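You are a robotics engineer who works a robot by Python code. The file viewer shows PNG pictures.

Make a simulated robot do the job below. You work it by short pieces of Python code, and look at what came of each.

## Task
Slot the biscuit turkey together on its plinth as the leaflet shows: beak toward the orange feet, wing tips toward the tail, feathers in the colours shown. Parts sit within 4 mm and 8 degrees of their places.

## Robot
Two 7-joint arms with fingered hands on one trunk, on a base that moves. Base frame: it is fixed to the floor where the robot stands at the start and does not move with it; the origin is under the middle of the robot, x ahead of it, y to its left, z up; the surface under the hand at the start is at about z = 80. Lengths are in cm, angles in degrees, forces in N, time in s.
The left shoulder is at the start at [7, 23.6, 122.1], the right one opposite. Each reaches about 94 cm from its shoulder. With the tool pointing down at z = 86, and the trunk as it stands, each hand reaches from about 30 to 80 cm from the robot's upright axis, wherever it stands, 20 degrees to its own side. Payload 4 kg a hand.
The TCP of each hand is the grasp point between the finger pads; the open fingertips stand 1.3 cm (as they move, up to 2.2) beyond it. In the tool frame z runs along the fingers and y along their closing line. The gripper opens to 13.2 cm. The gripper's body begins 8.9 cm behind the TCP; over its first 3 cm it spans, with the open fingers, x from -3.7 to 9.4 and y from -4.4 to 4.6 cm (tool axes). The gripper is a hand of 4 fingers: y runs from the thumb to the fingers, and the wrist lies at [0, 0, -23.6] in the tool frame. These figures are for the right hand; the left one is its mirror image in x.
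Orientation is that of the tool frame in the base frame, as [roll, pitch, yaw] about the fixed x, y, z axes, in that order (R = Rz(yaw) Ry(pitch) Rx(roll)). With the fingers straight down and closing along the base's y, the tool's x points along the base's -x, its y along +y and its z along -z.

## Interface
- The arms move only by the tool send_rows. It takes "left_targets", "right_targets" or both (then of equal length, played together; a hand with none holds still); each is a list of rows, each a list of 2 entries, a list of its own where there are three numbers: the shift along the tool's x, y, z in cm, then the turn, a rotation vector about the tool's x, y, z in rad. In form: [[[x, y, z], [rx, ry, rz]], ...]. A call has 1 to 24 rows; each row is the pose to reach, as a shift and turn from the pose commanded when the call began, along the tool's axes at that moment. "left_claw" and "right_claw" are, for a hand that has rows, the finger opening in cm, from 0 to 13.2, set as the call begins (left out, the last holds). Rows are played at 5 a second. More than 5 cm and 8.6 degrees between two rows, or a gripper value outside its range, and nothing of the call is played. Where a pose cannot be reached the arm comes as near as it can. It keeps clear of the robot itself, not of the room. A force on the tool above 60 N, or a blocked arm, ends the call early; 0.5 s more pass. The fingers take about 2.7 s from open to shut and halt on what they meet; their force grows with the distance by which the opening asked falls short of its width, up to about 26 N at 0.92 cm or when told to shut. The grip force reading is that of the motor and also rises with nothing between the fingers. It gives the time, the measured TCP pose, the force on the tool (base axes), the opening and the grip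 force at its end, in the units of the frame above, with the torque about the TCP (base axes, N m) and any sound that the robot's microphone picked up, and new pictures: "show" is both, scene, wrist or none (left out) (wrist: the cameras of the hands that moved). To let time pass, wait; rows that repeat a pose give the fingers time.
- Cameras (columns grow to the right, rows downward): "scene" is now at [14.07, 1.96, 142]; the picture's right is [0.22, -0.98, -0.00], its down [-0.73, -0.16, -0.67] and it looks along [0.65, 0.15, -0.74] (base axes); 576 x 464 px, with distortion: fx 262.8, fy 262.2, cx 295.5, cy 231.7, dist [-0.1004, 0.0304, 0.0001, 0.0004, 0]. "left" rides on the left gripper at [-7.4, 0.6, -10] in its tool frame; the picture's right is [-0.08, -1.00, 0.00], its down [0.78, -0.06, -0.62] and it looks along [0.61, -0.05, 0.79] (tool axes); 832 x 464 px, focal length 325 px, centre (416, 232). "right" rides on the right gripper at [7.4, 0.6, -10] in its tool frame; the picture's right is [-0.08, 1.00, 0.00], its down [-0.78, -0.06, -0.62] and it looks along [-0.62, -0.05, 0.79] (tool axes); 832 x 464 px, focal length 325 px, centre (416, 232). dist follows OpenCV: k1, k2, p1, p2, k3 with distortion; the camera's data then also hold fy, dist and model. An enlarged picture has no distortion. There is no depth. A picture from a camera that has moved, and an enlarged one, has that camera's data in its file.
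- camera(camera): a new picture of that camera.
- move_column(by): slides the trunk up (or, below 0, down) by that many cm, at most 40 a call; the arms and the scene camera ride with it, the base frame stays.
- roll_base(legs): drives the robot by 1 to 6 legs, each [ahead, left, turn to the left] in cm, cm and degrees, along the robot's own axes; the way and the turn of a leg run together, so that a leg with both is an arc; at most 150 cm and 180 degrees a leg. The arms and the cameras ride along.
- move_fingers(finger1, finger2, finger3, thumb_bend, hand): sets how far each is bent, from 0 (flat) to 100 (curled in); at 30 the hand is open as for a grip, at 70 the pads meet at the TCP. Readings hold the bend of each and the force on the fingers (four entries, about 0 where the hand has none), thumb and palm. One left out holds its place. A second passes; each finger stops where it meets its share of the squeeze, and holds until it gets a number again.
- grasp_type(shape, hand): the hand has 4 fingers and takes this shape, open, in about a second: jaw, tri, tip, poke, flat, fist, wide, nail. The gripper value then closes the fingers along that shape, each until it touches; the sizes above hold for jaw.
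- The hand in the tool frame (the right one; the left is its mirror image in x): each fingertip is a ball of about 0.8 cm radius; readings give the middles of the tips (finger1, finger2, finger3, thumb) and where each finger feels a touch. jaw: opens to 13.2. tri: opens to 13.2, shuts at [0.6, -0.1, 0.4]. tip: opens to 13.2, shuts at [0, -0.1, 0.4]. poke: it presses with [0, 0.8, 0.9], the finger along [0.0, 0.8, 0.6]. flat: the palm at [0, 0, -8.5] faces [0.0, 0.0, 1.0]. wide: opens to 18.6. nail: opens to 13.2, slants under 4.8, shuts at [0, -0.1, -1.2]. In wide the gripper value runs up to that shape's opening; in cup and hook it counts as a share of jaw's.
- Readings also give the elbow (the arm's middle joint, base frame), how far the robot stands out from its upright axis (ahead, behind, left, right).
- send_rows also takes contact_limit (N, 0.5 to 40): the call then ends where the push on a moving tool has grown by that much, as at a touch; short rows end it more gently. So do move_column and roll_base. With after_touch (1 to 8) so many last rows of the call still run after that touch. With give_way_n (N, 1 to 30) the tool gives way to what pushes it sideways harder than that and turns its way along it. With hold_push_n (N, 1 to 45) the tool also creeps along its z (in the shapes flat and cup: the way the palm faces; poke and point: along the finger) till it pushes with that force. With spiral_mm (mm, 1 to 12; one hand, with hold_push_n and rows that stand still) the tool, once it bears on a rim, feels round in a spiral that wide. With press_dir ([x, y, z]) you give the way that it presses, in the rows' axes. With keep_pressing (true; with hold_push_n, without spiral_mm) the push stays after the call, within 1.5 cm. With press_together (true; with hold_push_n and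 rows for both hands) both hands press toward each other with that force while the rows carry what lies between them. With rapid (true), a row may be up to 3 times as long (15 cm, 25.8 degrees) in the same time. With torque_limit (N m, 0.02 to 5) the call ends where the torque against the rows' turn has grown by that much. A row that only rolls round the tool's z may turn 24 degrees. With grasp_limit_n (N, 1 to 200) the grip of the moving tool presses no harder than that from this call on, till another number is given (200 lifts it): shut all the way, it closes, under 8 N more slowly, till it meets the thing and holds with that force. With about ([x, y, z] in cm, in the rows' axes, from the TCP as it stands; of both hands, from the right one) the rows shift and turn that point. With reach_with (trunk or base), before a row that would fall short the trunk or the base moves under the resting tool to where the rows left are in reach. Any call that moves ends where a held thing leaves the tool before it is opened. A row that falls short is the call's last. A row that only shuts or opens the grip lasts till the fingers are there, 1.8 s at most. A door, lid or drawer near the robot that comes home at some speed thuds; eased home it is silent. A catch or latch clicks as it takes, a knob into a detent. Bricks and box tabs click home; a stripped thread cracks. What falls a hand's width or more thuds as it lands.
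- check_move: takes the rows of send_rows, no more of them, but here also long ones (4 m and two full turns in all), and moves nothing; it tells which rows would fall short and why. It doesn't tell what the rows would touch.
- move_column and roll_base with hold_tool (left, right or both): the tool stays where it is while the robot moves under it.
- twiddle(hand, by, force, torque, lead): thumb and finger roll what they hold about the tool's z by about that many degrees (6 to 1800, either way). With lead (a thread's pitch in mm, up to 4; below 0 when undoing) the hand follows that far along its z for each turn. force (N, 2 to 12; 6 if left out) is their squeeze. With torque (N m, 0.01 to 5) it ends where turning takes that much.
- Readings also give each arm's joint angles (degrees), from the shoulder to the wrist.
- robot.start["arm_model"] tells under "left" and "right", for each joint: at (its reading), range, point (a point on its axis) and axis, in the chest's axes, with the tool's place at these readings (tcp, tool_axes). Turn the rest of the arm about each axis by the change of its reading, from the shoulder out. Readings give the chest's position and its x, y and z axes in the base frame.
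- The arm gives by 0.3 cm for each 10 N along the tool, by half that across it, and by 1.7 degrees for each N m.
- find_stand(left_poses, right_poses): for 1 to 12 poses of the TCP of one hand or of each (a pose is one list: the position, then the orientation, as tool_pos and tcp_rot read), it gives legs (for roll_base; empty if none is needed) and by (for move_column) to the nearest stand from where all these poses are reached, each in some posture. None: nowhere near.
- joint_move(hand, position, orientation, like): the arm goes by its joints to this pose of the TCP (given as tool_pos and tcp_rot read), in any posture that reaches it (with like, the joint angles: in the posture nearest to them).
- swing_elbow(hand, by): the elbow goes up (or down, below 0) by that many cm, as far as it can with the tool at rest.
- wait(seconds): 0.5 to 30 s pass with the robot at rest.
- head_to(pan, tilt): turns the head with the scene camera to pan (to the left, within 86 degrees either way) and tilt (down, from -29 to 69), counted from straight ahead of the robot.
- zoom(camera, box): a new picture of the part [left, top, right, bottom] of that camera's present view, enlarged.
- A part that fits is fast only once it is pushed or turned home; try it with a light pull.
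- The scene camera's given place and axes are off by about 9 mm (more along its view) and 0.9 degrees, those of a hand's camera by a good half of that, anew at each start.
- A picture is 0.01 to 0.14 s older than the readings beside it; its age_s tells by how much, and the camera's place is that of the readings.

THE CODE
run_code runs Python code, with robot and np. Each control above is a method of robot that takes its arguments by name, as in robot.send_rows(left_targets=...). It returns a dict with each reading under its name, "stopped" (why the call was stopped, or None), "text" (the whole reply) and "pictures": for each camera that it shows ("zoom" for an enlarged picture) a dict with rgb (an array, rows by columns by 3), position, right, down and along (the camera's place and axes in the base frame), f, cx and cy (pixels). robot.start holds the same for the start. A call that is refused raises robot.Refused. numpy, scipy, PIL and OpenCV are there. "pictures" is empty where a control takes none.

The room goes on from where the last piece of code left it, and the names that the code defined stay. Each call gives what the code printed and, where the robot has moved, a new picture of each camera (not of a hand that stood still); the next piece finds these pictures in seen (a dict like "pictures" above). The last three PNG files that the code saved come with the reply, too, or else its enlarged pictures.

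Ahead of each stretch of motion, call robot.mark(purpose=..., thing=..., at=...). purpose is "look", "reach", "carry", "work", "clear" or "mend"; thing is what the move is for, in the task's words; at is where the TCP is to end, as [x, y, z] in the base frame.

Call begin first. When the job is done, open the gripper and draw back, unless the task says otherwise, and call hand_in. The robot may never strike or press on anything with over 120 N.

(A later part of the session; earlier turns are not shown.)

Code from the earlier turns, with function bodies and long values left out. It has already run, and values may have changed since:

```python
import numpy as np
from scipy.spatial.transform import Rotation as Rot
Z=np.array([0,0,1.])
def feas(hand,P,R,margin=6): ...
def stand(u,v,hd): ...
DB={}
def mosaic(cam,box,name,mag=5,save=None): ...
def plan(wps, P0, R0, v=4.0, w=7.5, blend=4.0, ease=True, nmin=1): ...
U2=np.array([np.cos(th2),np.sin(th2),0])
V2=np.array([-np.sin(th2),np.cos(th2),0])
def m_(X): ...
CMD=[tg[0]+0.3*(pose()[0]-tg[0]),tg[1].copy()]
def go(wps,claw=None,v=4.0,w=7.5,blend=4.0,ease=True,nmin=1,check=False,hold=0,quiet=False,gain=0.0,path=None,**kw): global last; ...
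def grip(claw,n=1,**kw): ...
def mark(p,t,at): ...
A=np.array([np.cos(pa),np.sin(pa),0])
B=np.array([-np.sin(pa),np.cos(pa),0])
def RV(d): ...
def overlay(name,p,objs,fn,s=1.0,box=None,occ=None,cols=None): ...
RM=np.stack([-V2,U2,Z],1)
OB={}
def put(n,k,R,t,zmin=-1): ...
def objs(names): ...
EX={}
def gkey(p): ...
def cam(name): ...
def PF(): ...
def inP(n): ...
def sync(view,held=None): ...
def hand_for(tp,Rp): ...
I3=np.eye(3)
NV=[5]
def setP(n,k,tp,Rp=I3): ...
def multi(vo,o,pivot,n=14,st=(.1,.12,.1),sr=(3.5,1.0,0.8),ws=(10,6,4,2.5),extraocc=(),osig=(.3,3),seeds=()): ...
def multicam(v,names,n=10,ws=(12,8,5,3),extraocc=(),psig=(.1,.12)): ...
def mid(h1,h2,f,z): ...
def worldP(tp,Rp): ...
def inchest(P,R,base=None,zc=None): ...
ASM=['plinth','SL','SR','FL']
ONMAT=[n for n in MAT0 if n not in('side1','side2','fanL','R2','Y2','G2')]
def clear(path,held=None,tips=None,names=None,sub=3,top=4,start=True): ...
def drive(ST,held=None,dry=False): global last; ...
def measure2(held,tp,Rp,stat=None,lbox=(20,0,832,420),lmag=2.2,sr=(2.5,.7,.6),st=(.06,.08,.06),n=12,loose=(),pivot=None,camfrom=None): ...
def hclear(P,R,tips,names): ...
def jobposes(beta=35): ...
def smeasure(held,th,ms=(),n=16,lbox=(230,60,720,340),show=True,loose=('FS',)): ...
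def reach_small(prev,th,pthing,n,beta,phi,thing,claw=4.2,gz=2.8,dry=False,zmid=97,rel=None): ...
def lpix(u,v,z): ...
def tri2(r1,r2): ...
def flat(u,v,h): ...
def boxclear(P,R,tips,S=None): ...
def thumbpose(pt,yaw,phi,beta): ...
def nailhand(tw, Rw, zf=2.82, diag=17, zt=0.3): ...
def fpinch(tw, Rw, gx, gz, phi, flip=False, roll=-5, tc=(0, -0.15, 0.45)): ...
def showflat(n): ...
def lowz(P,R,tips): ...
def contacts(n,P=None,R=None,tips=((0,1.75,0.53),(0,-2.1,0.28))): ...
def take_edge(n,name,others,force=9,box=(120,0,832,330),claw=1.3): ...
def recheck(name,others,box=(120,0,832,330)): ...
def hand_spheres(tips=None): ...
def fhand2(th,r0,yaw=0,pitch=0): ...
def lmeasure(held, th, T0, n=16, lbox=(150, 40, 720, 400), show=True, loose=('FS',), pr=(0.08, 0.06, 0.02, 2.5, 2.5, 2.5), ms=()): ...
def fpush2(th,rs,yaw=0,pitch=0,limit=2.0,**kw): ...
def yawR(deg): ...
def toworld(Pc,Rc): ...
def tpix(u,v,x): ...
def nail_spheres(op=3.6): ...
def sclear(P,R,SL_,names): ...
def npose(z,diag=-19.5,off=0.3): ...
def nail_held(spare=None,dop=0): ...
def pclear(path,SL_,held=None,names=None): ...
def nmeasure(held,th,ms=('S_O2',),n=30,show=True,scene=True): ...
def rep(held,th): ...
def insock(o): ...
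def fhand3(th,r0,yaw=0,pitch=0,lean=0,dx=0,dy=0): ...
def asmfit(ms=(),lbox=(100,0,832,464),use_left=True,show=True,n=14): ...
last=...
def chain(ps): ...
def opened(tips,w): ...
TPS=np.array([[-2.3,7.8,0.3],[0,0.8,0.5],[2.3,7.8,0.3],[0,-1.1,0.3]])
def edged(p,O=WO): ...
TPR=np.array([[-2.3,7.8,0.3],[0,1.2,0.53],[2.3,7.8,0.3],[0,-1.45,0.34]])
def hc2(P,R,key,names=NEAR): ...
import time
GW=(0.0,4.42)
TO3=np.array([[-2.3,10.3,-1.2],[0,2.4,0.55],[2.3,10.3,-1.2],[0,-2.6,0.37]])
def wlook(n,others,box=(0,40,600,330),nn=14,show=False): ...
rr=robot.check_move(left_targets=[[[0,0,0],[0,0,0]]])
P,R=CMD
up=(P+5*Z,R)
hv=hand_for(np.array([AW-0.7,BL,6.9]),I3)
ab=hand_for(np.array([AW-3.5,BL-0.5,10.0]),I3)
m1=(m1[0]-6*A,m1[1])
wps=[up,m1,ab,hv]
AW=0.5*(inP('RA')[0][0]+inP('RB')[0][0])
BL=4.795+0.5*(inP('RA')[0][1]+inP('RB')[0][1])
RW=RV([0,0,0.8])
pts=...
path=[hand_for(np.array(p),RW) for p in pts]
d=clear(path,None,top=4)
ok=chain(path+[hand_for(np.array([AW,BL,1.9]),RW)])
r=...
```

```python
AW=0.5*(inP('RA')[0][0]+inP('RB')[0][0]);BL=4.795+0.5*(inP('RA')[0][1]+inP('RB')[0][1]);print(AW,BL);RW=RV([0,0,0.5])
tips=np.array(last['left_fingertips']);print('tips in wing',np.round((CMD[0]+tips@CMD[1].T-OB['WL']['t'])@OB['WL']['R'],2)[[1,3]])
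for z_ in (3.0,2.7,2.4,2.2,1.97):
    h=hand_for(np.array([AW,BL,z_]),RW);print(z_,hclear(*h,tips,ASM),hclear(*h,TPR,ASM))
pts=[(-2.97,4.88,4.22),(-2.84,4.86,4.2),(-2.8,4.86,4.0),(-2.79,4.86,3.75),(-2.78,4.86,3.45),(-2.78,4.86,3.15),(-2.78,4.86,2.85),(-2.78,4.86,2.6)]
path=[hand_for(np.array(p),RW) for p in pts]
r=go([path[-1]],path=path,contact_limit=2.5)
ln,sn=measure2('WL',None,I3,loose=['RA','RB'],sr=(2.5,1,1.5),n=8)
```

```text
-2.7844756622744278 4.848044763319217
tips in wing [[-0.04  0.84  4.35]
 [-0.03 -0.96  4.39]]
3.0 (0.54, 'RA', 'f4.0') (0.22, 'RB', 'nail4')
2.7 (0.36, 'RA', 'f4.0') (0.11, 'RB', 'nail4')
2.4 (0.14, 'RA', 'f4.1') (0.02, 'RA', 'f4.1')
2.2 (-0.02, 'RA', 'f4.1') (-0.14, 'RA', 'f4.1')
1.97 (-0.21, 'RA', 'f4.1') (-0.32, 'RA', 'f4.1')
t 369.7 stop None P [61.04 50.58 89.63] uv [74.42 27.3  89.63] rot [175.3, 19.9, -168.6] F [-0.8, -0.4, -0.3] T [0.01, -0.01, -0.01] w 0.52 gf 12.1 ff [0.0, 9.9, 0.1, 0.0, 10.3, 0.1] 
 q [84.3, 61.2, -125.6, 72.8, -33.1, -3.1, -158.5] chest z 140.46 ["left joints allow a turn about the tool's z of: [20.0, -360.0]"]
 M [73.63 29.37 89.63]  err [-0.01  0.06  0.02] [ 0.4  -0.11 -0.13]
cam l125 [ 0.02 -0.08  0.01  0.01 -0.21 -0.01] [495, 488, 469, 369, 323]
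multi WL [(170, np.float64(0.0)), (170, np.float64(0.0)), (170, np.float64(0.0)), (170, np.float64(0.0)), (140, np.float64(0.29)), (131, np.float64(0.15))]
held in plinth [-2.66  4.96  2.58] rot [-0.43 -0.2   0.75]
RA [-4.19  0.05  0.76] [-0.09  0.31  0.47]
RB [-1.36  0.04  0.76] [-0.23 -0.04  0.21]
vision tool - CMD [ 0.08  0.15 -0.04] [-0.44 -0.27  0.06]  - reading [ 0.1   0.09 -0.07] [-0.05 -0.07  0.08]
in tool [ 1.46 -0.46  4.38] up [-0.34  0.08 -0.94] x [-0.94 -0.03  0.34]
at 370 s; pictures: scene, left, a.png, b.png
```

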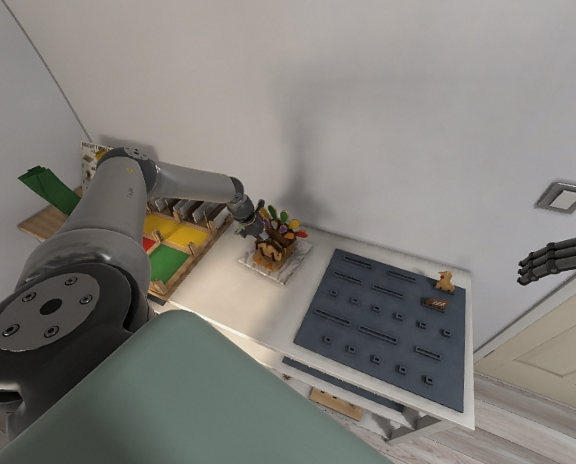

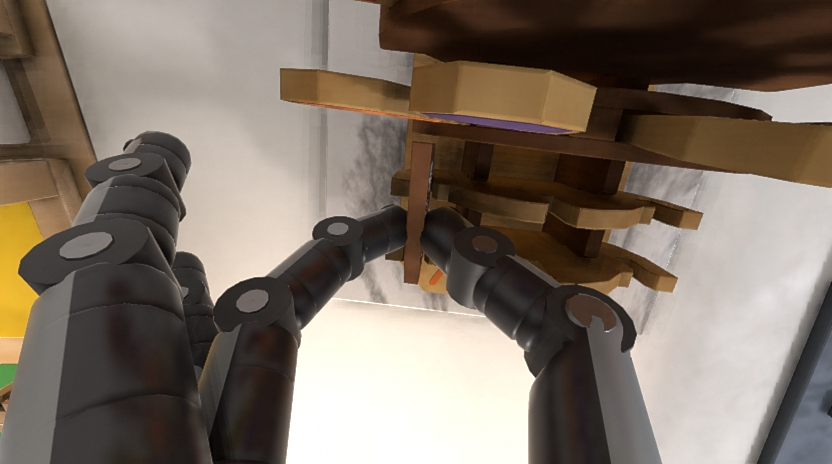

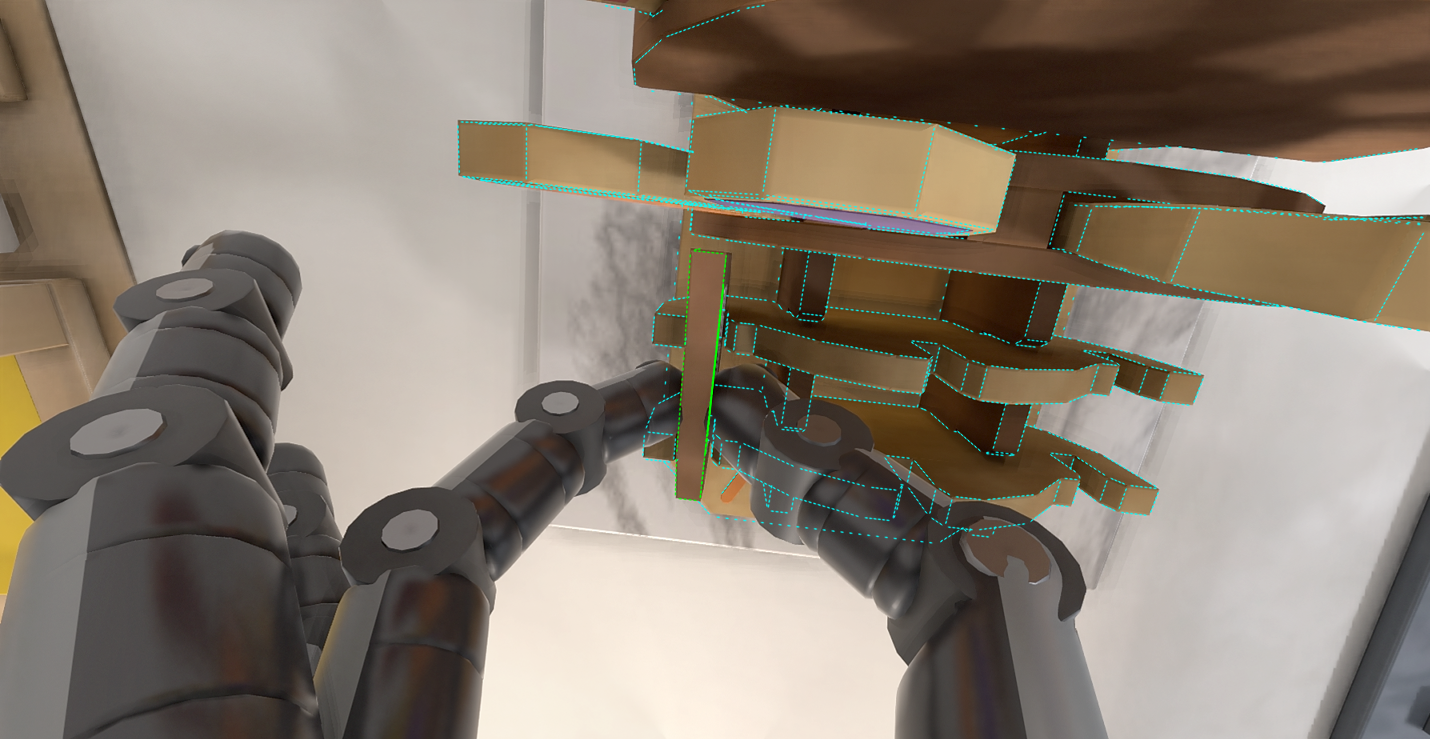

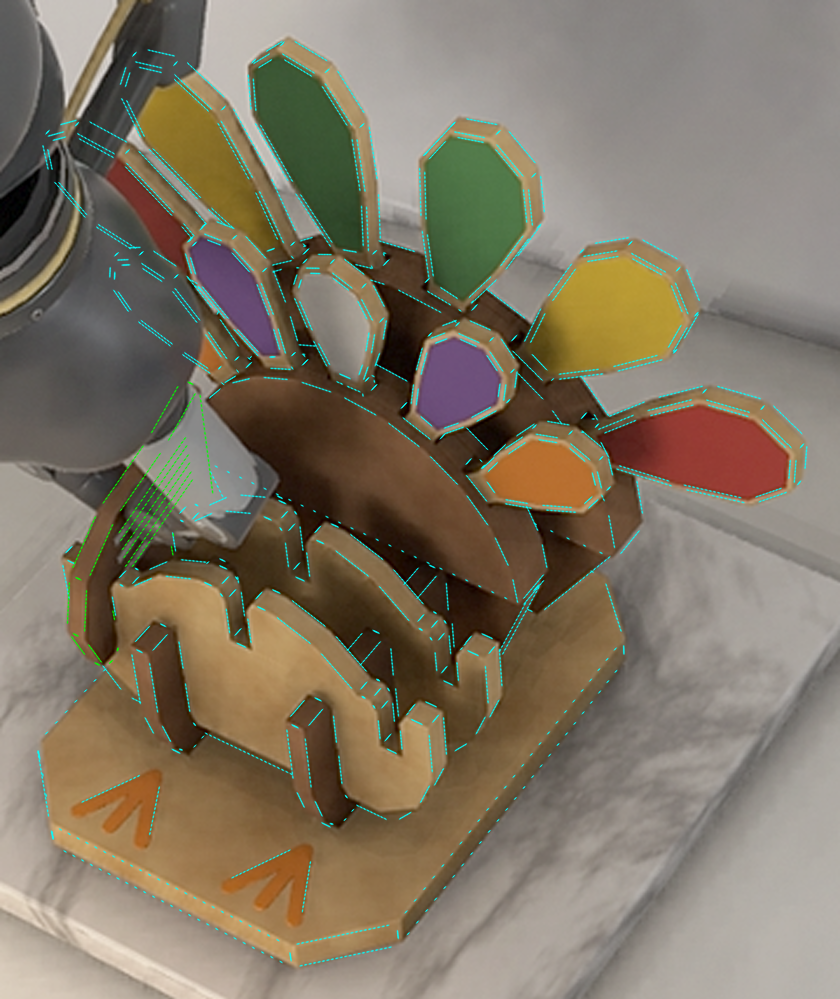

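```python
pts=[(-2.7,4.93,2.42),(-2.71,4.92,2.25)]
path=[hand_for(np.array(p),RW) for p in pts]
r=go([path[-1]],path=path,contact_limit=2.5);print(r['left_finger forces'],r.get('left_touch'))
P,R=CMD;h=(P+0.08*B+0.1*Z,R)
mark('clear','left wing',h[0])
r=go([h],path=[tuple(CMD),h],claw=1.25);print(r['left_fingertips'],r.get('left_touch'))
setP('WL','wing',[-2.75,4.88,2.0],RW)
if 'WL' not in ASM: ASM.append('WL')
ln,sn=asmfit(ms=['WL'],lbox=(100,0,832,420))
```

```text
t 370.4 stop None P [60.98 50.52 89.32] uv [74.35 27.27 89.32] rot [174.9, 19.4, -169.3] F [-0.4, 0.9, 0.2] T [0.05, -0.03, 0.02] w 0.52 gf 12.1 ff [0.0, 10.1, 0.0, 0.0, 10.1, 0.0] 
 q [83.9, 60.7, -125.8, 72.5, -32.9, -3.2, -158.8] chest z 140.46 ["left joints allow a turn about the tool's z of: [20.0, -360.0]"]
 M [73.56 29.33 89.32]  err [-0.16 -0.03  0.08] [0.12 0.33 0.41]
[0.0, 10.1, 0.0, 0.0, 10.1, 0.0] [None, [0.03, 0.14, 0.32], None, [-0.03, -0.42, 0.32]]
t 371.9 stop None P [61.01 50.63 89.39] uv [74.41 27.36 89.39] rot [175.0, 19.4, -169.2] F [-0.3, -0.4, 0.0] T [0.0, 0.0, -0.03] w 1.26 gf 0.0 ff [0.0, 0.1, 0.1, 0.1, 0.0, 0.0] 
 q [84.0, 60.8, -125.8, 72.4, -33.0, -3.1, -158.9] chest z 140.46 ["left joints allow a turn about the tool's z of: [20.0, -360.0]"]
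 M [73.62 29.43 89.39]  err [-0.11 -0.01  0.05] [0.19 0.33 0.31]
[[-2.31, 9.61, -0.73], [0.02, 1.39, 0.51], [2.28, 9.48, -0.47], [0.04, -1.46, 0.34]] None
cam l126 [-0.05  0.06 -0.04  0.06 -0.19  0.09] [598, 598, 596, 595, 573]
multi WL [(163, np.float64(0.0)), (163, np.float64(0.01)), (162, np.float64(0.02)), (162, np.float64(0.02)), (162, np.float64(0.01)), (158, np.float64(0.06))]
SL [ 0.05  2.61 -0.97] [ 0.01  0.08 -0.03]
SR [ 0.03 -2.57 -0.97] [ 0.18  0.13 -0.02]
FL [4.2  0.02 5.57] [-0.01  0.1  -0.03]
FS [1.46 0.01 5.16] [-0.18  0.11 -0.31]
RB [-1.41  0.07  0.76] [-0.08  0.18  0.15]
RA [-4.22  0.07  0.77] [-0.04  0.44  0.31]
WL [-2.76  4.84  1.99] [-0.64 -0.78  0.02]
F_R2 in socket [ 0.11 -0.04  7.26] [0.4 3.3 0.4]
F_Y2 in socket [ 0.13 -0.03  7.25] [-0.   3.2  0.4]
F_G2 in socket [ 0.1  -0.06  7.21] [1.2 3.4 0.2]
F_G1 in socket [-0.06 -0.05  7.22] [-0.1 -4.   0.1]
F_R1 in socket [-0.07 -0.04  7.19] [-0.2 -3.5 -0.1]
F_Y1 in socket [-0.01 -0.08  7.21] [ 0.4 -3.6  0.2]
S_O1 in socket [0.03 0.01 5.86] [ 0.8 -4.6 -1.1]
S_O2 in socket [0.14 0.05 5.83] [-0.6  4.4 -0.7]
S_P1 in socket [0.12 0.03 5.86] [-1.8  4.6  0.6]
S_P2 in socket [-0.09 -0.07  5.84] [-0.3 -4.3  0.1]
S_W in socket [-0.05 -0.07  5.89] [ 4.2 -0.8  0.1]
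vision tool - CMD [-0.06 -0.01 -0.08] [-0.01  0.36 -0.31]  - reading [ 0.04  0.03 -0.13] [0.14 0.02 0.02]
at 372 s; pictures: scene, left, a.png, b.png
```

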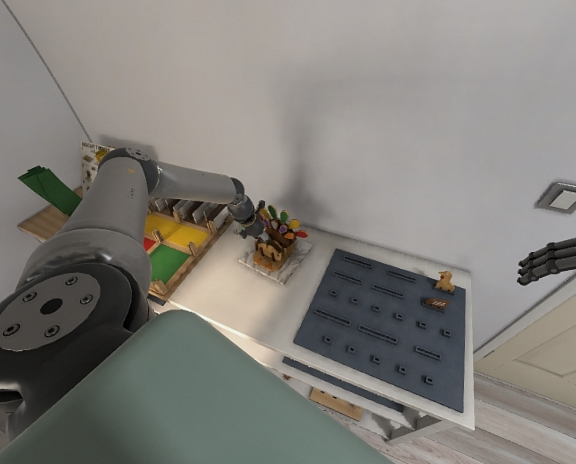

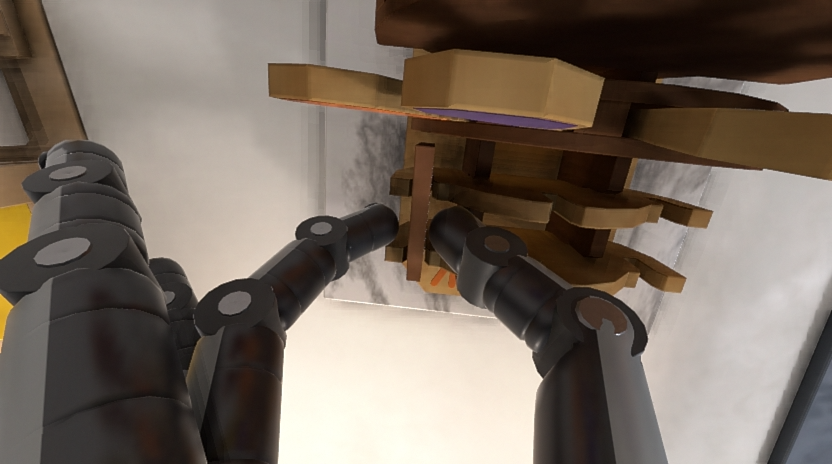

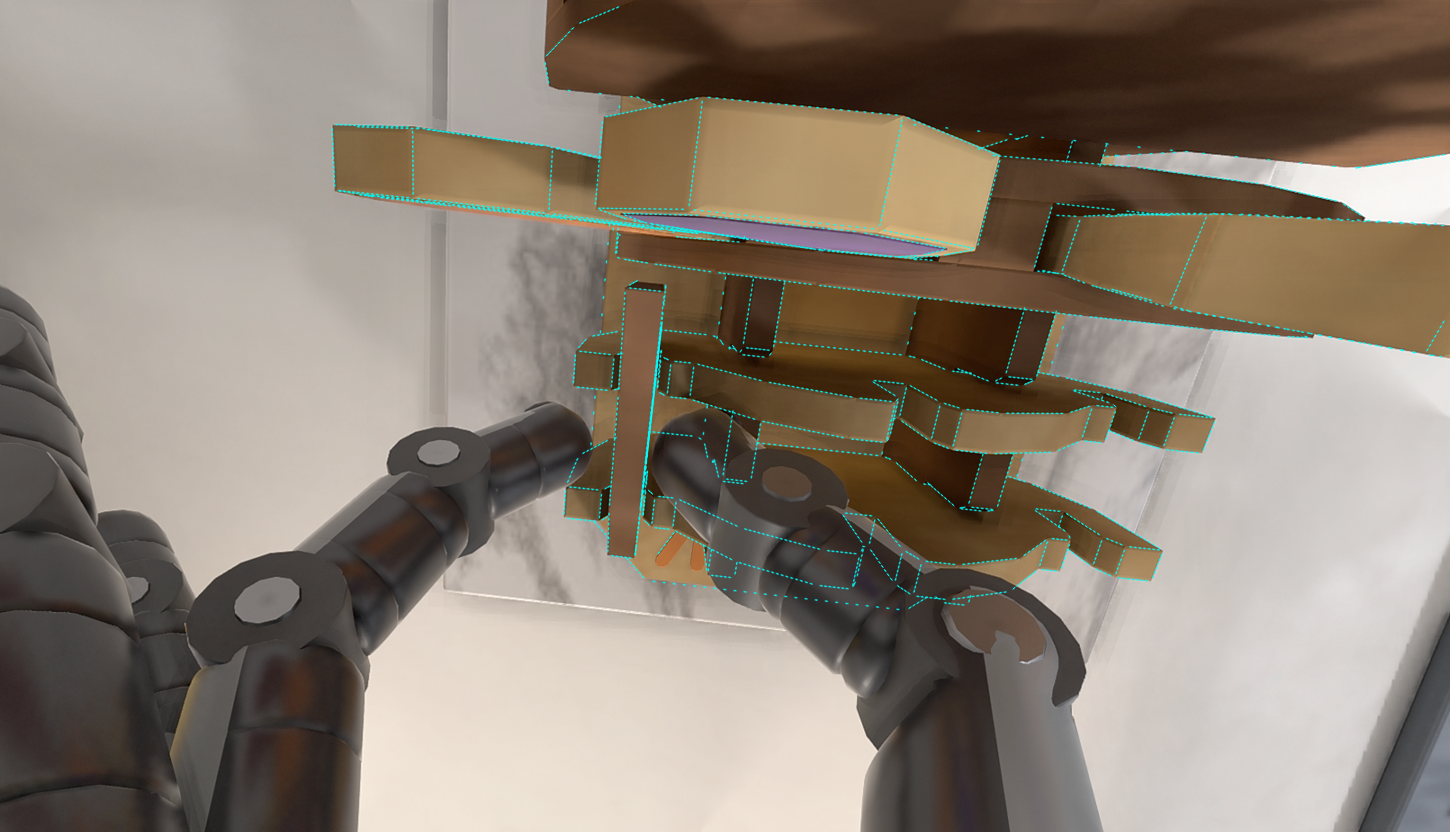

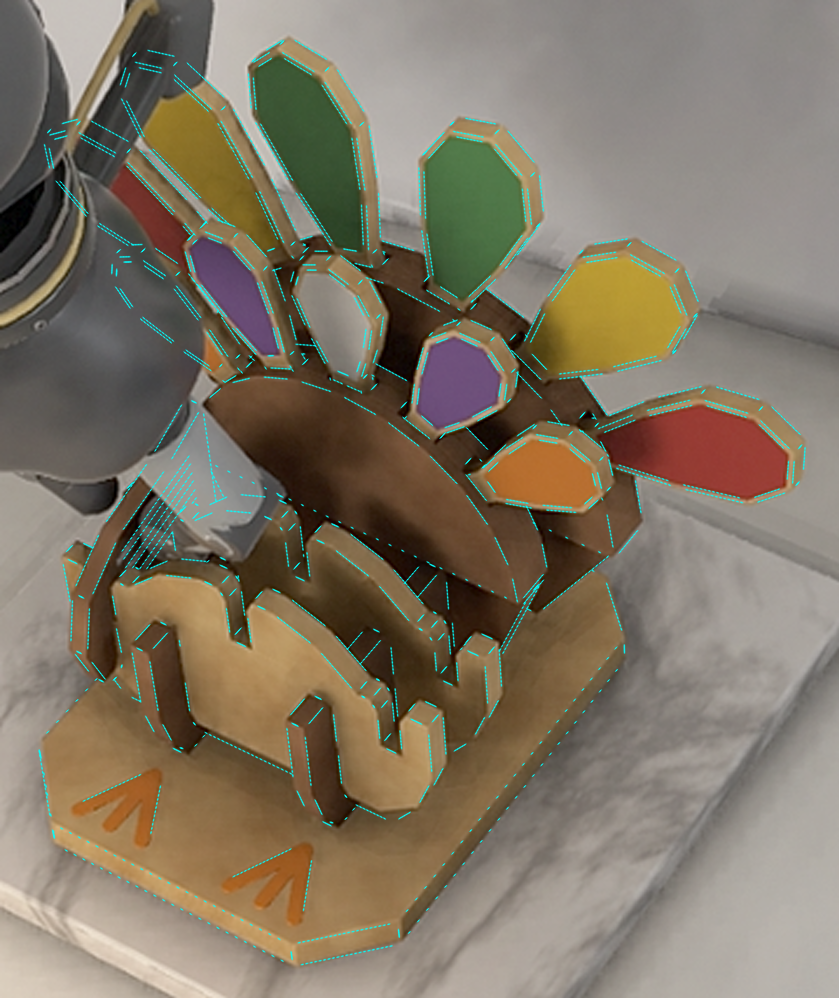

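```python
print('right',m_(np.array(last['right_tool_pos'])),m_(np.array(last['right_elbow'])),last['stands out'],last['robot x, y, heading'],last['trunk travel left (down, up)'])
PHW=9;GH=(-1.7,6.9)
J={}
J['w1']=fpinch(OB['wing1']['t'],OB['wing1']['R'],*GW,PHW);J['w1+']=(J['w1'][0]+7*Z,J['w1'][1])
for z_ in (2,9): J['R%d'%z_]=fpinch(*worldP(np.array([AW,-4.79,z_]),I3),*GW,PHW)
for ph in (22,30):
    J['head%d'%ph]=fpinch(OB['head']['t'],OB['head']['R'],*GH,ph);J['head%d+'%ph]=(J['head%d'%ph][0]+6*Z,J['head%d'%ph][1])
    for z_ in (3.5,10): J['h%d_%d'%(ph,z_)]=fpinch(*worldP(np.array([AW,0,z_]),I3),*GH,ph)
t0=time.time()
for st in ((11,-20,-20),(11,-24,-20),(9,-26,-22),(12,-24,-13),(11,-28,-13),(12,-16,-24),(12,-22,-24)):
    for zc in (140,134,128):
        print(st,zc,[k for k,h in J.items() if not feas('left',*inchest(*h,base=stand(*st),zc=zc),12)])
print(time.time()-t0)
for ph in (15,22,30):
    print(ph,[min(hclear(*fpinch(*worldP(np.array([AW,0,z_]),I3),*GH,ph),T_,ASM) for T_ in (TPS,TO3)) for z_ in (3.56,6,8.5)])
```

```text
right [ 57.49 -46.61 124.24] [ 31.1  -59.49 156.24] [64.0, 28.8, 66.4, 47.9] [9.98, -11.57, 7.1] [-88.4, 5.6]
(11, -20, -20) 140 ['head22', 'head22+', 'head30']
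(11, -20, -20) 134 ['head22']
(11, -20, -20) 128 ['R9']
(11, -24, -20) 140 ['head22', 'head30']
(11, -24, -20) 134 []
(11, -24, -20) 128 ['R9']
(9, -26, -22) 140 ['head22', 'head30']
(9, -26, -22) 134 []
(9, -26, -22) 128 ['R9']
(12, -24, -13) 140 ['w1', 'head22', 'head22+', 'head30', 'head30+']
(12, -24, -13) 134 ['head22', 'head22+', 'head30']
(12, -24, -13) 128 ['head22']
(11, -28, -13) 140 ['head22', 'head22+', 'head30']
(11, -28, -13) 134 ['head22']
(11, -28, -13) 128 []
(12, -16, -24) 140 ['head22', 'head22+', 'head30']
(12, -16, -24) 134 ['head22']
(12, -16, -24) 128 ['R9']
(12, -22, -24) 140 []
(12, -22, -24) 134 []
(12, -22, -24) 128 []
5.120199203491211
15 [(1.74, 'RA', 'nail2'), (3.58, 'S_O2', 'f3.0'), (4.39, 'S_W', 'f4.0')]
22 [(1.72, 'RA', 'nail2'), (3.85, 'S_O2', 'f3.0'), (4.4, 'S_W', 'nail2')]
30 [(1.72, 'RA', 'nail2'), (4.16, 'RA', 'nail2'), (4.32, 'S_W', 'nail2')]
at 372 s; pictures: none, as the robot has not moved
```

```python
ST=stand(12,-22,-24);cur=last['robot x, y, heading'];print(ST,cur)
dR=RV([0,0,ST[2]-cur[2]])
g=J['w1'];tgt=(g[0]+12*Z+9*V2-4*U2,g[1]@RV([0,0,15]))   # where the hand is to be after the drive
Xp=(np.r_[cur[:2],0]+dR.T@(tgt[0]-np.r_[ST[:2],0]),dR.T@tgt[1]);print(m_(Xp[0]),np.degrees(Rot.from_matrix(CMD[1].T@Xp[1]).magnitude()))
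P,R=CMD;b1=(P+2.6*Z-0.5*A,R);b2=(P+7*Z-5*A,R)
wps=[b1,b2,Xp];path=plan(wps,*CMD,4.0,7.5,2.0);print(len(path))
tips=np.array(last['left_fingertips'])
d0=clear(path[:2],tips=tips,top=5);d=clear(path[1:],tips=tips,start=False,top=5);ok=chain(path[:24]);print(ok)
print(np.round([m_(p[0]-P) for p in path[:6]],2))
```

```text
[np.float64(18.6554487962491), np.float64(-16.732430493222672), -4.5] [9.98, -11.57, 7.1]
[64.29 -8.01 97.76] 97.08217387689052
17
clear: ['RA -0.06 f4.1@0.0', 'WL 0.00 f4.0@0.0', 'RB 0.10 nail4@0.0', 'SL 0.53 f4.0@0.0', 'F_G1 1.23 cam@0.0']
clear: ['RA 2.54 nail4@0.0', 'WL 2.84 nail4@0.0', 'RB 3.57 nail4@0.0', 'SL 4.21 nail4@0.0', 'FS 4.57 nail4@0.0']
every row is in reach
[[-0.27  0.03  1.4 ]
 [-1.96  0.24  4.04]
 [-4.68  0.04  6.69]
 [-5.3  -2.33  7.12]
 [-5.64 -5.21  7.23]
 [-5.97 -8.09  7.34]]
at 372 s; pictures: scene
```

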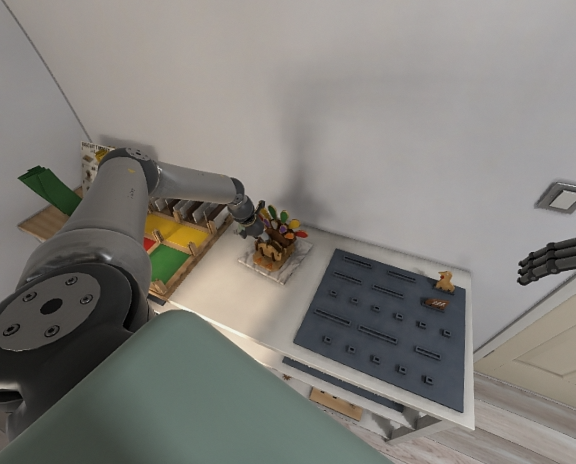

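```python
b1=(P+2.8*Z-0.1*A+0.05*B,R);wps=[b1,b2,Xp];path=plan(wps,*CMD,4.0,7.5,2.0)
d=clear(path,tips=tips,start=False,top=5);ok=chain(path[:24]);print(ok)
if d>0.6 and ok.startswith('every'):
    mark('reach','second wing',g[0]);r=go(wps,blend=2.0)
    r=drive(ST)
```

```text
clear: ['WL 0.28 f4.0@0.0', 'RB 0.74 nail4@0.0', 'RA 0.75 f4.0@0.0', 'SL 1.70 nail4@0.0', 'F_G1 1.84 cam@0.0']
every row is in reach
at 372 s; pictures: scene
```

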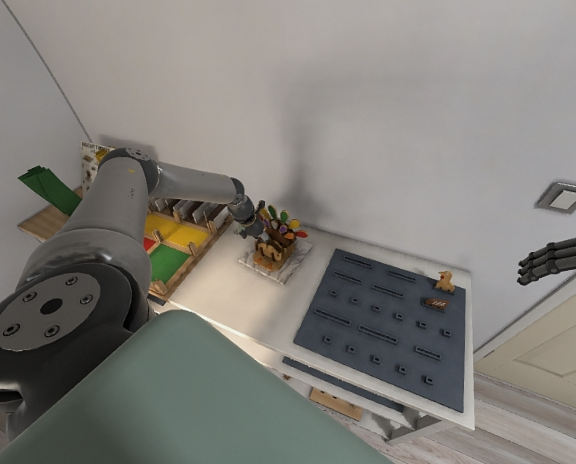

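```python
mark('reach','second wing',g[0]);r=go(wps,blend=2.0)
if not r['stopped']: r=drive(ST)
```

```text
t 376.5 stop None P [63.64 12.02 97.8 ] uv [64.   -9.91 97.8 ] rot [177.5, -9.9, -75.3] F [0.4, -0.6, 0.7] T [0.0, -0.03, -0.03] w 1.29 gf 0.0 ff [0.1, 0.0, 0.0, 0.0, 0.1, 0.0] 
 q [82.8, 35.7, -99.8, 85.3, -68.5, 2.6, -33.1] chest z 140.58 ["left joints allow a turn about the tool's z of: [160.0, -210.0]"]
 M [64.25 -8.12 97.8 ]  err [-0.04 -0.12  0.04] [ 0.03 -0.03 -0.12]
clear: ['wing1 13.07 nail4@10.0', 'head 14.03 f4.0@10.0', 'F_R2 18.84 cam@0.0', 'F_Y2 19.05 cam@0.0']
end [ 70.99 -27.44  97.76] leg [8.570724376024513, -5.367086221015567, -11.6]
t 378.4 stop None P [76.08 -4.64 97.86] uv [ 70.17 -29.77  97.86] rot [177.6, -9.8, -86.9] F [0.7, -0.3, -0.2] T [0.01, -0.02, -0.01] w 1.29 gf 0.0 ff [0.0, 0.0, 0.0, 0.1, 0.1, 0.0] 
 q [82.8, 35.8, -99.8, 85.6, -68.5, 2.5, -33.1] chest z 140.58 []
base [18.26, -17.07, -4.5] want [ 18.66 -16.73  -4.5 ] off was [-0.    0.12 -0.04]
at 378 s; pictures: scene, right, left
```

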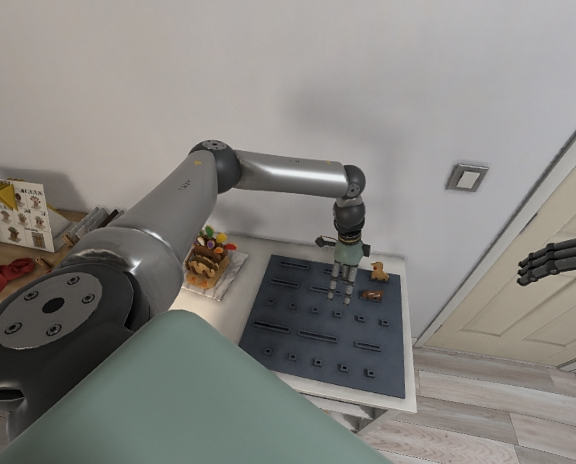

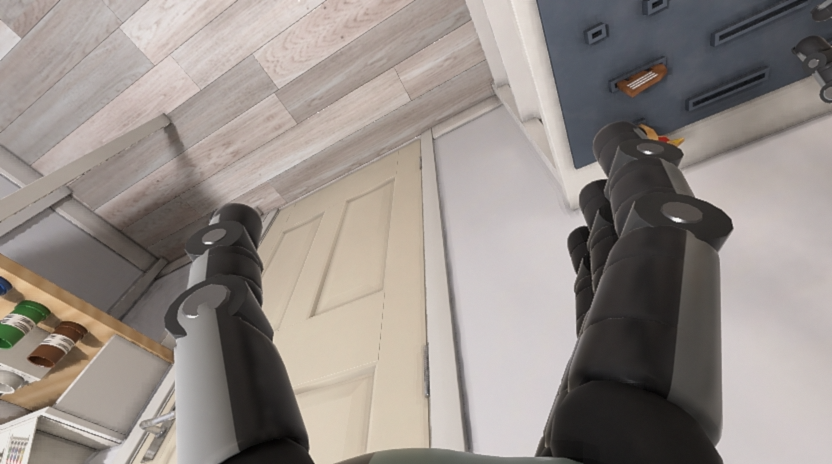

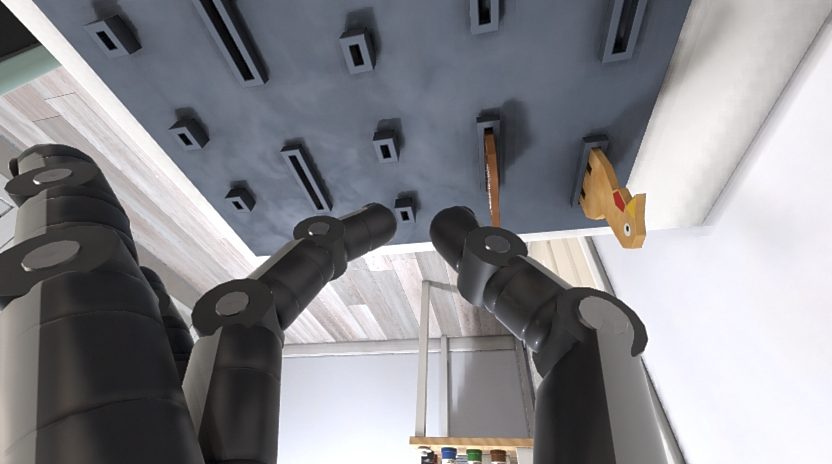

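```python
ln=wlook('wing1',['head'],box=(380,60,720,300),nn=20,show=True)
g=fpinch(OB['wing1']['t'],OB['wing1']['R'],-0.03,4.3,PHW);pre=(g[0]+2.8*Z,g[1]);ab=(g[0]+6.5*Z,g[1])
wps=[ab,pre];path=plan(wps,*CMD,4.0,7.5,2.5)
d=clear(path,tips=TO3);clear([pre,g],tips=TO3,start=False);ok=chain(path+[g]);print(ok)
hs=[fpinch(*worldP(np.array([AW,-4.79,z_]),I3),*GW,PHW) for z_ in (10,6.8,2)]
print(chain([pre,g,ab,mid(ab,hs[0],.6,98)]+hs))
```

```text
[(177, [0.08, -0.14, -0.24, 0.15, 0.05, -0.0]), (177, [0.08, -0.15, -0.24, 0.15, 0.06, 0.0]), (177, [0.08, -0.15, -0.24, 0.15, 0.05, -0.0])]
vision tool - CMD [ 0.06 -0.05 -0.13] [ 0.1   0.18 -0.02]  - reading [ 0.06 -0.05 -0.13] [ 0.1   0.18 -0.02]
tips in part [[-8.99, -5.51, 16.37], [-8.22, -2.53, 16.55]] closed centre [-8.58 -3.94 16.42]
clear: ['head 1.73 f4.2@6.0', 'wing1 1.89 f4.0@6.0']
clear: ['wing1 1.20 f4.0@1.0', 'head 1.32 f4.2@1.0']
every row is in reach
every row is in reach
at 378 s; pictures: scene, a.png
```

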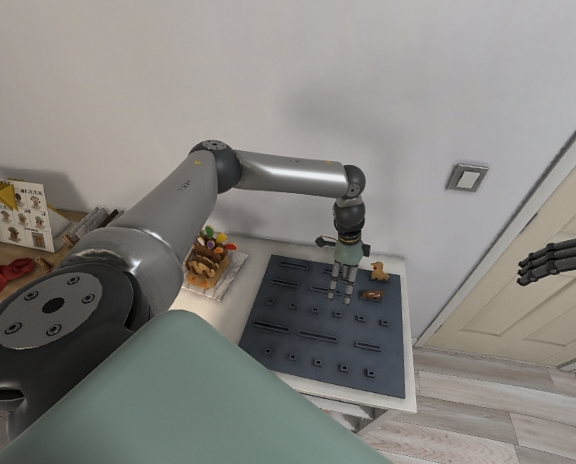

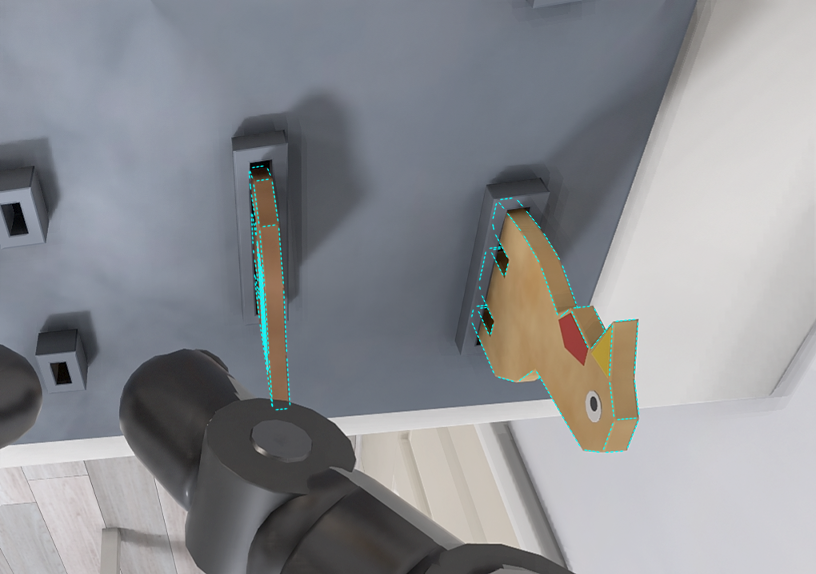

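```python
mark('reach','second wing',g[0]);r=go(wps,claw=2.8,blend=2.5);print(r['left_fingertips'])
ln=wlook('wing1',['head'],box=(300,60,832,400),nn=20,show=True)
```

```text
t 380.0 stop None P [ 82.51 -11.32  88.82] uv [ 74.   -38.21  88.82] rot [174.9, -9.4, -72.0] F [-0.1, -0.7, -0.5] T [0.0, 0.03, 0.02] w 2.93 gf 0.1 ff [0.0, 0.0, 0.0, 0.0, 0.1, 0.1] 
 q [74.3, 12.9, -102.4, 47.2, -62.5, 8.2, -31.8] chest z 140.61 ["left joints allow a turn about the tool's z of: [170.0, -360.0]"]
 M [ 75.04 -36.13  88.82]  err [0.05 0.28 0.38] [-0.11  0.44  0.2 ]
[[-2.34, 9.99, -0.98], [0.03, 2.16, 0.56], [2.29, 9.97, -1.04], [-0.07, -2.41, 0.26]]
[(328, [0.01, -0.1, -0.03, 0.08, 0.16, 0.22]), (328, [0.01, -0.1, -0.03, 0.08, 0.16, 0.22]), (328, [0.01, -0.1, -0.03, 0.08, 0.16, 0.22])]
vision tool - CMD [-0.03  0.28  0.28] [-0.19  0.13  0.08]  - reading [ 0.02 -0.   -0.1 ] [0.26 0.19 0.25]
tips in part [[-0.29, -2.25, 7.48], [-0.38, 2.33, 7.35]] closed centre [-0.31  0.06  7.41]
at 380 s; pictures: scene, left, a.png
```

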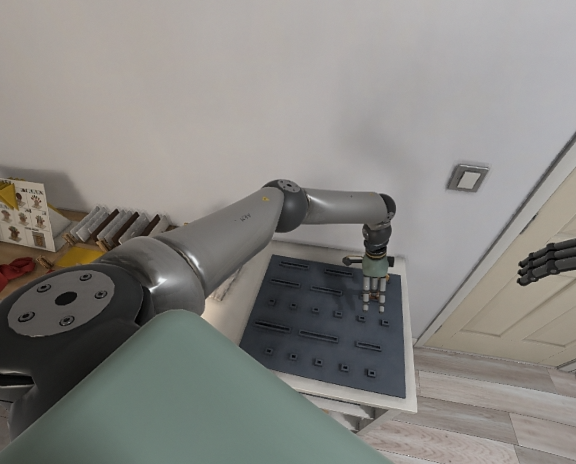

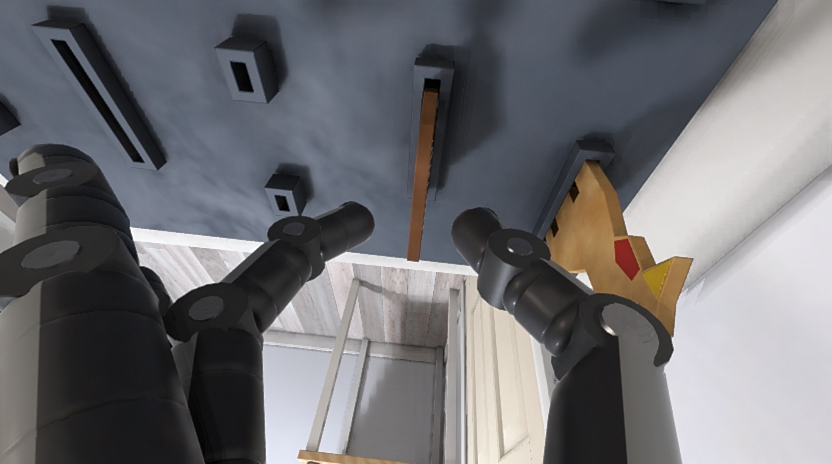

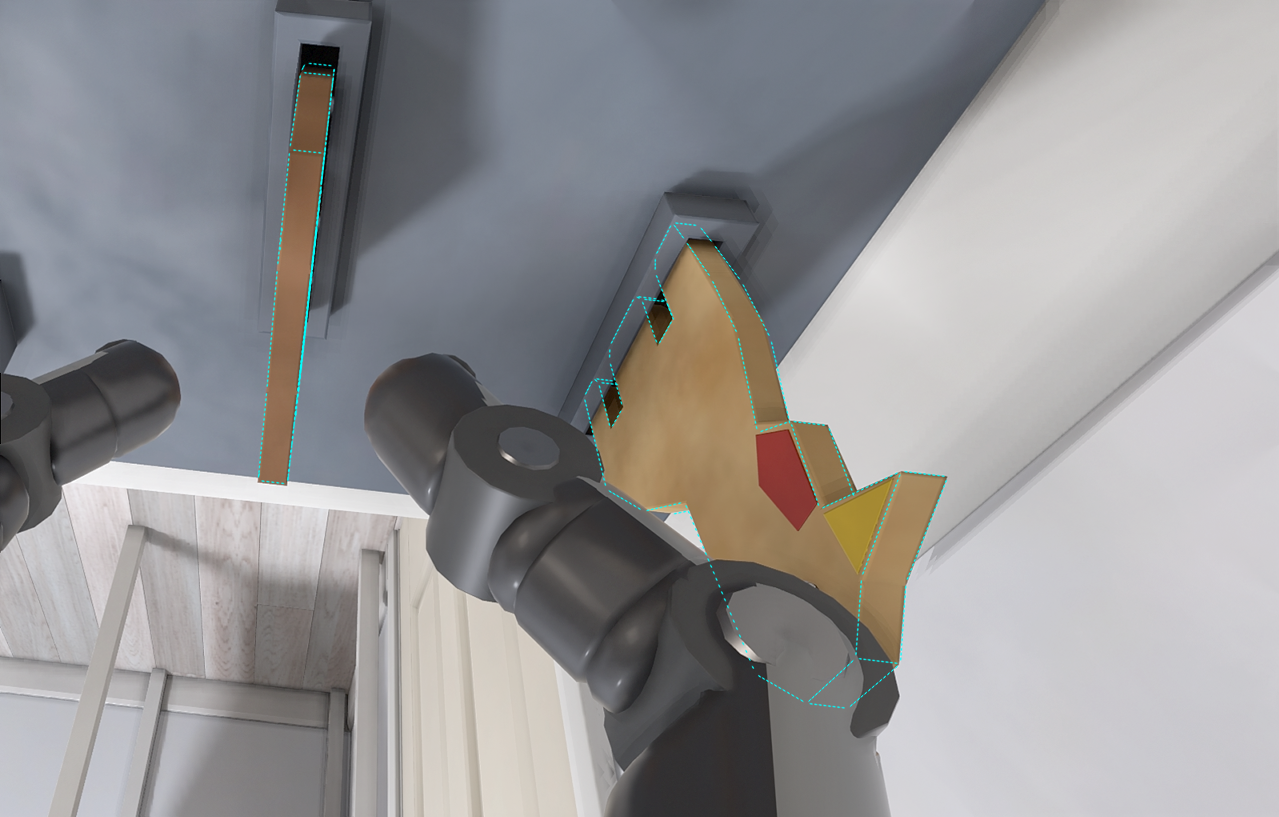

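```python
g=fpinch(OB['wing1']['t'],OB['wing1']['R'],-0.08,4.35,PHW)
print(m_(g[0]-CMD[0]));ok=chain([g]);print(ok)
if ok.startswith('every'):
    r=go([g],claw=2.0,v=1.4);print(r['left_fingertips'])
    ln=wlook('wing1',['head'],box=(300,60,832,400),nn=16)
```

```text
[-0.06 -0.22 -3.03]
every row is in reach
t 381.6 stop None P [ 82.61 -11.63  85.49] uv [ 73.99 -38.54  85.49] rot [175.3, -9.1, -72.1] F [0.1, 0.3, -0.1] T [-0.01, 0.02, -0.01] w 1.98 gf 0.2 ff [0.0, 0.0, 0.0, 0.0, 0.0, 0.1] 
 q [71.4, 8.7, -104.6, 39.2, -59.7, 10.1, -34.4] chest z 140.61 ["left joints allow a turn about the tool's z of: [170.0, -360.0]"]
 M [ 75.04 -36.46  85.49]  err [ 0.05 -0.1  -0.2 ] [0.27 0.13 0.27]
[[-2.33, 10.29, -1.25], [0.02, 1.67, 0.42], [2.25, 10.1, -1.12], [-0.06, -1.97, 0.33]]
[(318, [0.06, -0.2, 0.21, 0.38, 0.43, 0.13]), (318, [0.06, -0.2, 0.21, 0.41, 0.43, 0.12]), (318, [0.06, -0.2, 0.21, 0.41, 0.44, 0.11])]
vision tool - CMD [ 0.12 -0.15 -0.15] [ 0.34  0.   -0.03]  - reading [ 0.05 -0.07  0.05] [0.39 0.34 0.19]
tips in part [[0.09, -1.74, 4.38], [0.04, 1.9, 4.15]] closed centre [0.09 0.08 4.22]
at 382 s; pictures: scene, left, z.png
```

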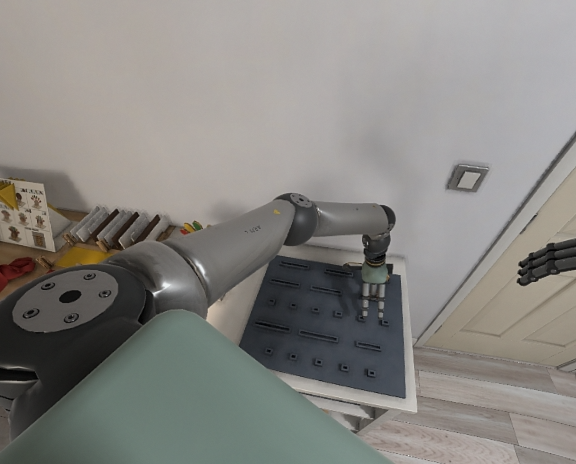

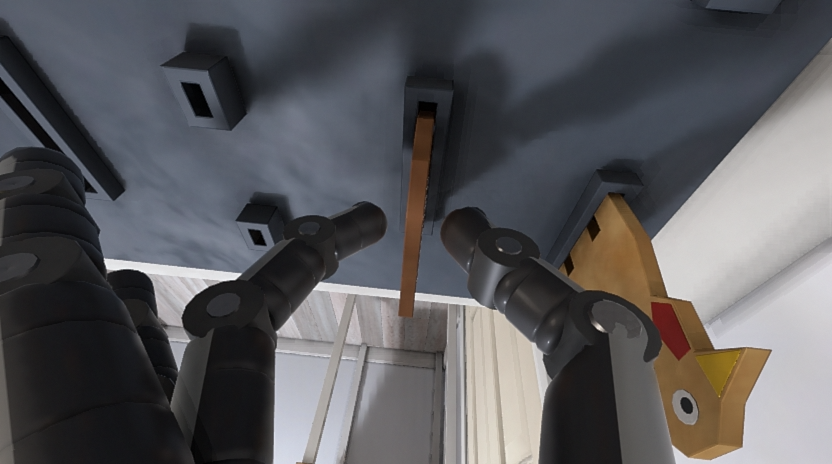

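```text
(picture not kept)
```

```python
r=grip(0,grasp_limit_n=12);print(r['left_fingertips'],r.get('left_touch'),r['left_bend'])
put('WR','wing',OB['wing1']['R'],OB['wing1']['t'])
NV[0]+=1;ln='l%d'%NV[0];mosaic('left',[300,60,832,420],ln,3.0);EX[gkey(DB[ln])]=np.zeros(6)
multicam(ln,['head','WR'],n=10);sync(ln,'WR')
multi({ln:['WR']},'WR',[0,0,4.3],n=14,sr=(2.5,.5,1.5),st=(.05,.1,.03),osig=(.08,3));sync(ln,'WR')
print(m_(OB['WR']['t']),np.degrees(Rot.from_matrix(RM.T@OB['WR']['R']).as_rotvec()))
tips=np.array(last['left_fingertips']);print('tips in wing',np.round((CMD[0]+tips@CMD[1].T-OB['WR']['t'])@OB['WR']['R'],2)[[1,3]])
overlay(ln,cam(ln),objs(['WR','head']),'a.png',0.6)
if 'wing1' in ONMAT: ONMAT.remove('wing1')
BR=-4.795+0.5*(inP('RA')[0][1]+inP('RB')[0][1]);AW=0.5*(inP('RA')[0][0]+inP('RB')[0][0]);print(AW,BR)
P,R=CMD;up=(P+5.5*Z-0.0*U2,R);hv=hand_for(np.array([AW-0.7,BR,7.0]),I3);ab=hand_for(np.array([AW-3.5,BR-1.5,10.0]),I3)
m1=mid(up,ab,0.6,97);m1=(m1[0]-7*A,m1[1])
print([m_(p[0]) for p in (up,m1,ab,hv)])
wps=[up,m1,ab,hv];path=plan(wps,*CMD,4.0,7.5,3);print(len(path))
d=clear(path[1:],'WR',tips=TPS,top=7,start=False)
ok=chain(path[:22]+[hv,hand_for(np.array([AW,BR,1.9]),I3)]);print(ok)
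```

```text
t 383.1 stop None P [ 82.56 -11.62  85.49] uv [ 73.95 -38.51  85.49] rot [175.3, -9.1, -72.1] F [-0.3, -0.3, -0.1] T [-0.02, 0.01, 0.0] w 0.08 gf 12.2 ff [0.1, 11.6, 0.1, 0.0, 11.4, 0.0] 
 q [71.4, 8.9, -104.5, 39.5, -59.7, 9.9, -34.2] chest z 140.61 ["left joints allow a turn about the tool's z of: [170.0, -360.0]"]
 M [ 74.99 -36.43  85.49]  err [-0.07  0.11 -0.05] [0.17 0.46 0.25]
[[-2.32, 9.34, -0.47], [0.1, 0.68, 0.48], [2.29, 9.43, -0.61], [0.0, -1.09, 0.29]] [None, [-0.09, 0.13, 0.44], None, [-0.08, -0.37, 0.38]] [10.0, 70.0, 9.0, 69.0]
cam l130 [ 0.06 -0.08 -0.14 -0.24  0.57  0.15] [243, 226, 224, 223, 219]
vision tool - CMD [-0.06  0.04 -0.27] [-0.62  0.14  0.04]  - reading [ 0.04 -0.04 -0.22] [-0.23  0.48  0.22]
in tool [-0.67 -0.48  4.31] up [ 0.16  0.09 -0.98] x [ 0.99 -0.01  0.16]
multi WR [(256, np.float64(0.0)), (254, np.float64(0.02)), (249, np.float64(0.12)), (248, np.float64(0.12)), (246, np.float64(0.12)), (246, np.float64(0.45))]
vision tool - CMD [0. 0. 0.] [0. 0. 0.]  - reading [ 0.04 -0.04 -0.22] [-0.23  0.48  0.22]
in tool [-0.76 -0.48  4.28] up [ 0.15  0.09 -0.98] x [ 0.99 -0.01  0.15]
[ 75.11 -36.42  80.9 ] [ 0.07 -0.49  0.24]
tips in wing [[ 0.26 -0.8   3.97]
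 [ 0.15  0.98  3.98]]
-2.814452945816832 -4.726260672965049
[array([ 75.02, -36.48,  90.77]), array([64.42, -2.61, 97.  ]), array([68.94, 18.57, 96.71]), array([71.9 , 19.71, 93.71])]
19
clear: ['FS 1.13 held@17.0', 'RA 1.24 held@17.0', 'RB 1.24 held@17.0', 'S_P1 1.61 held@17.0', 'S_O2 1.62 held@17.0', 'SR 2.39 held@17.0', 'head 3.08 f4.2@0.0']
every row is in reach
at 383 s; pictures: scene, left, a.png
```

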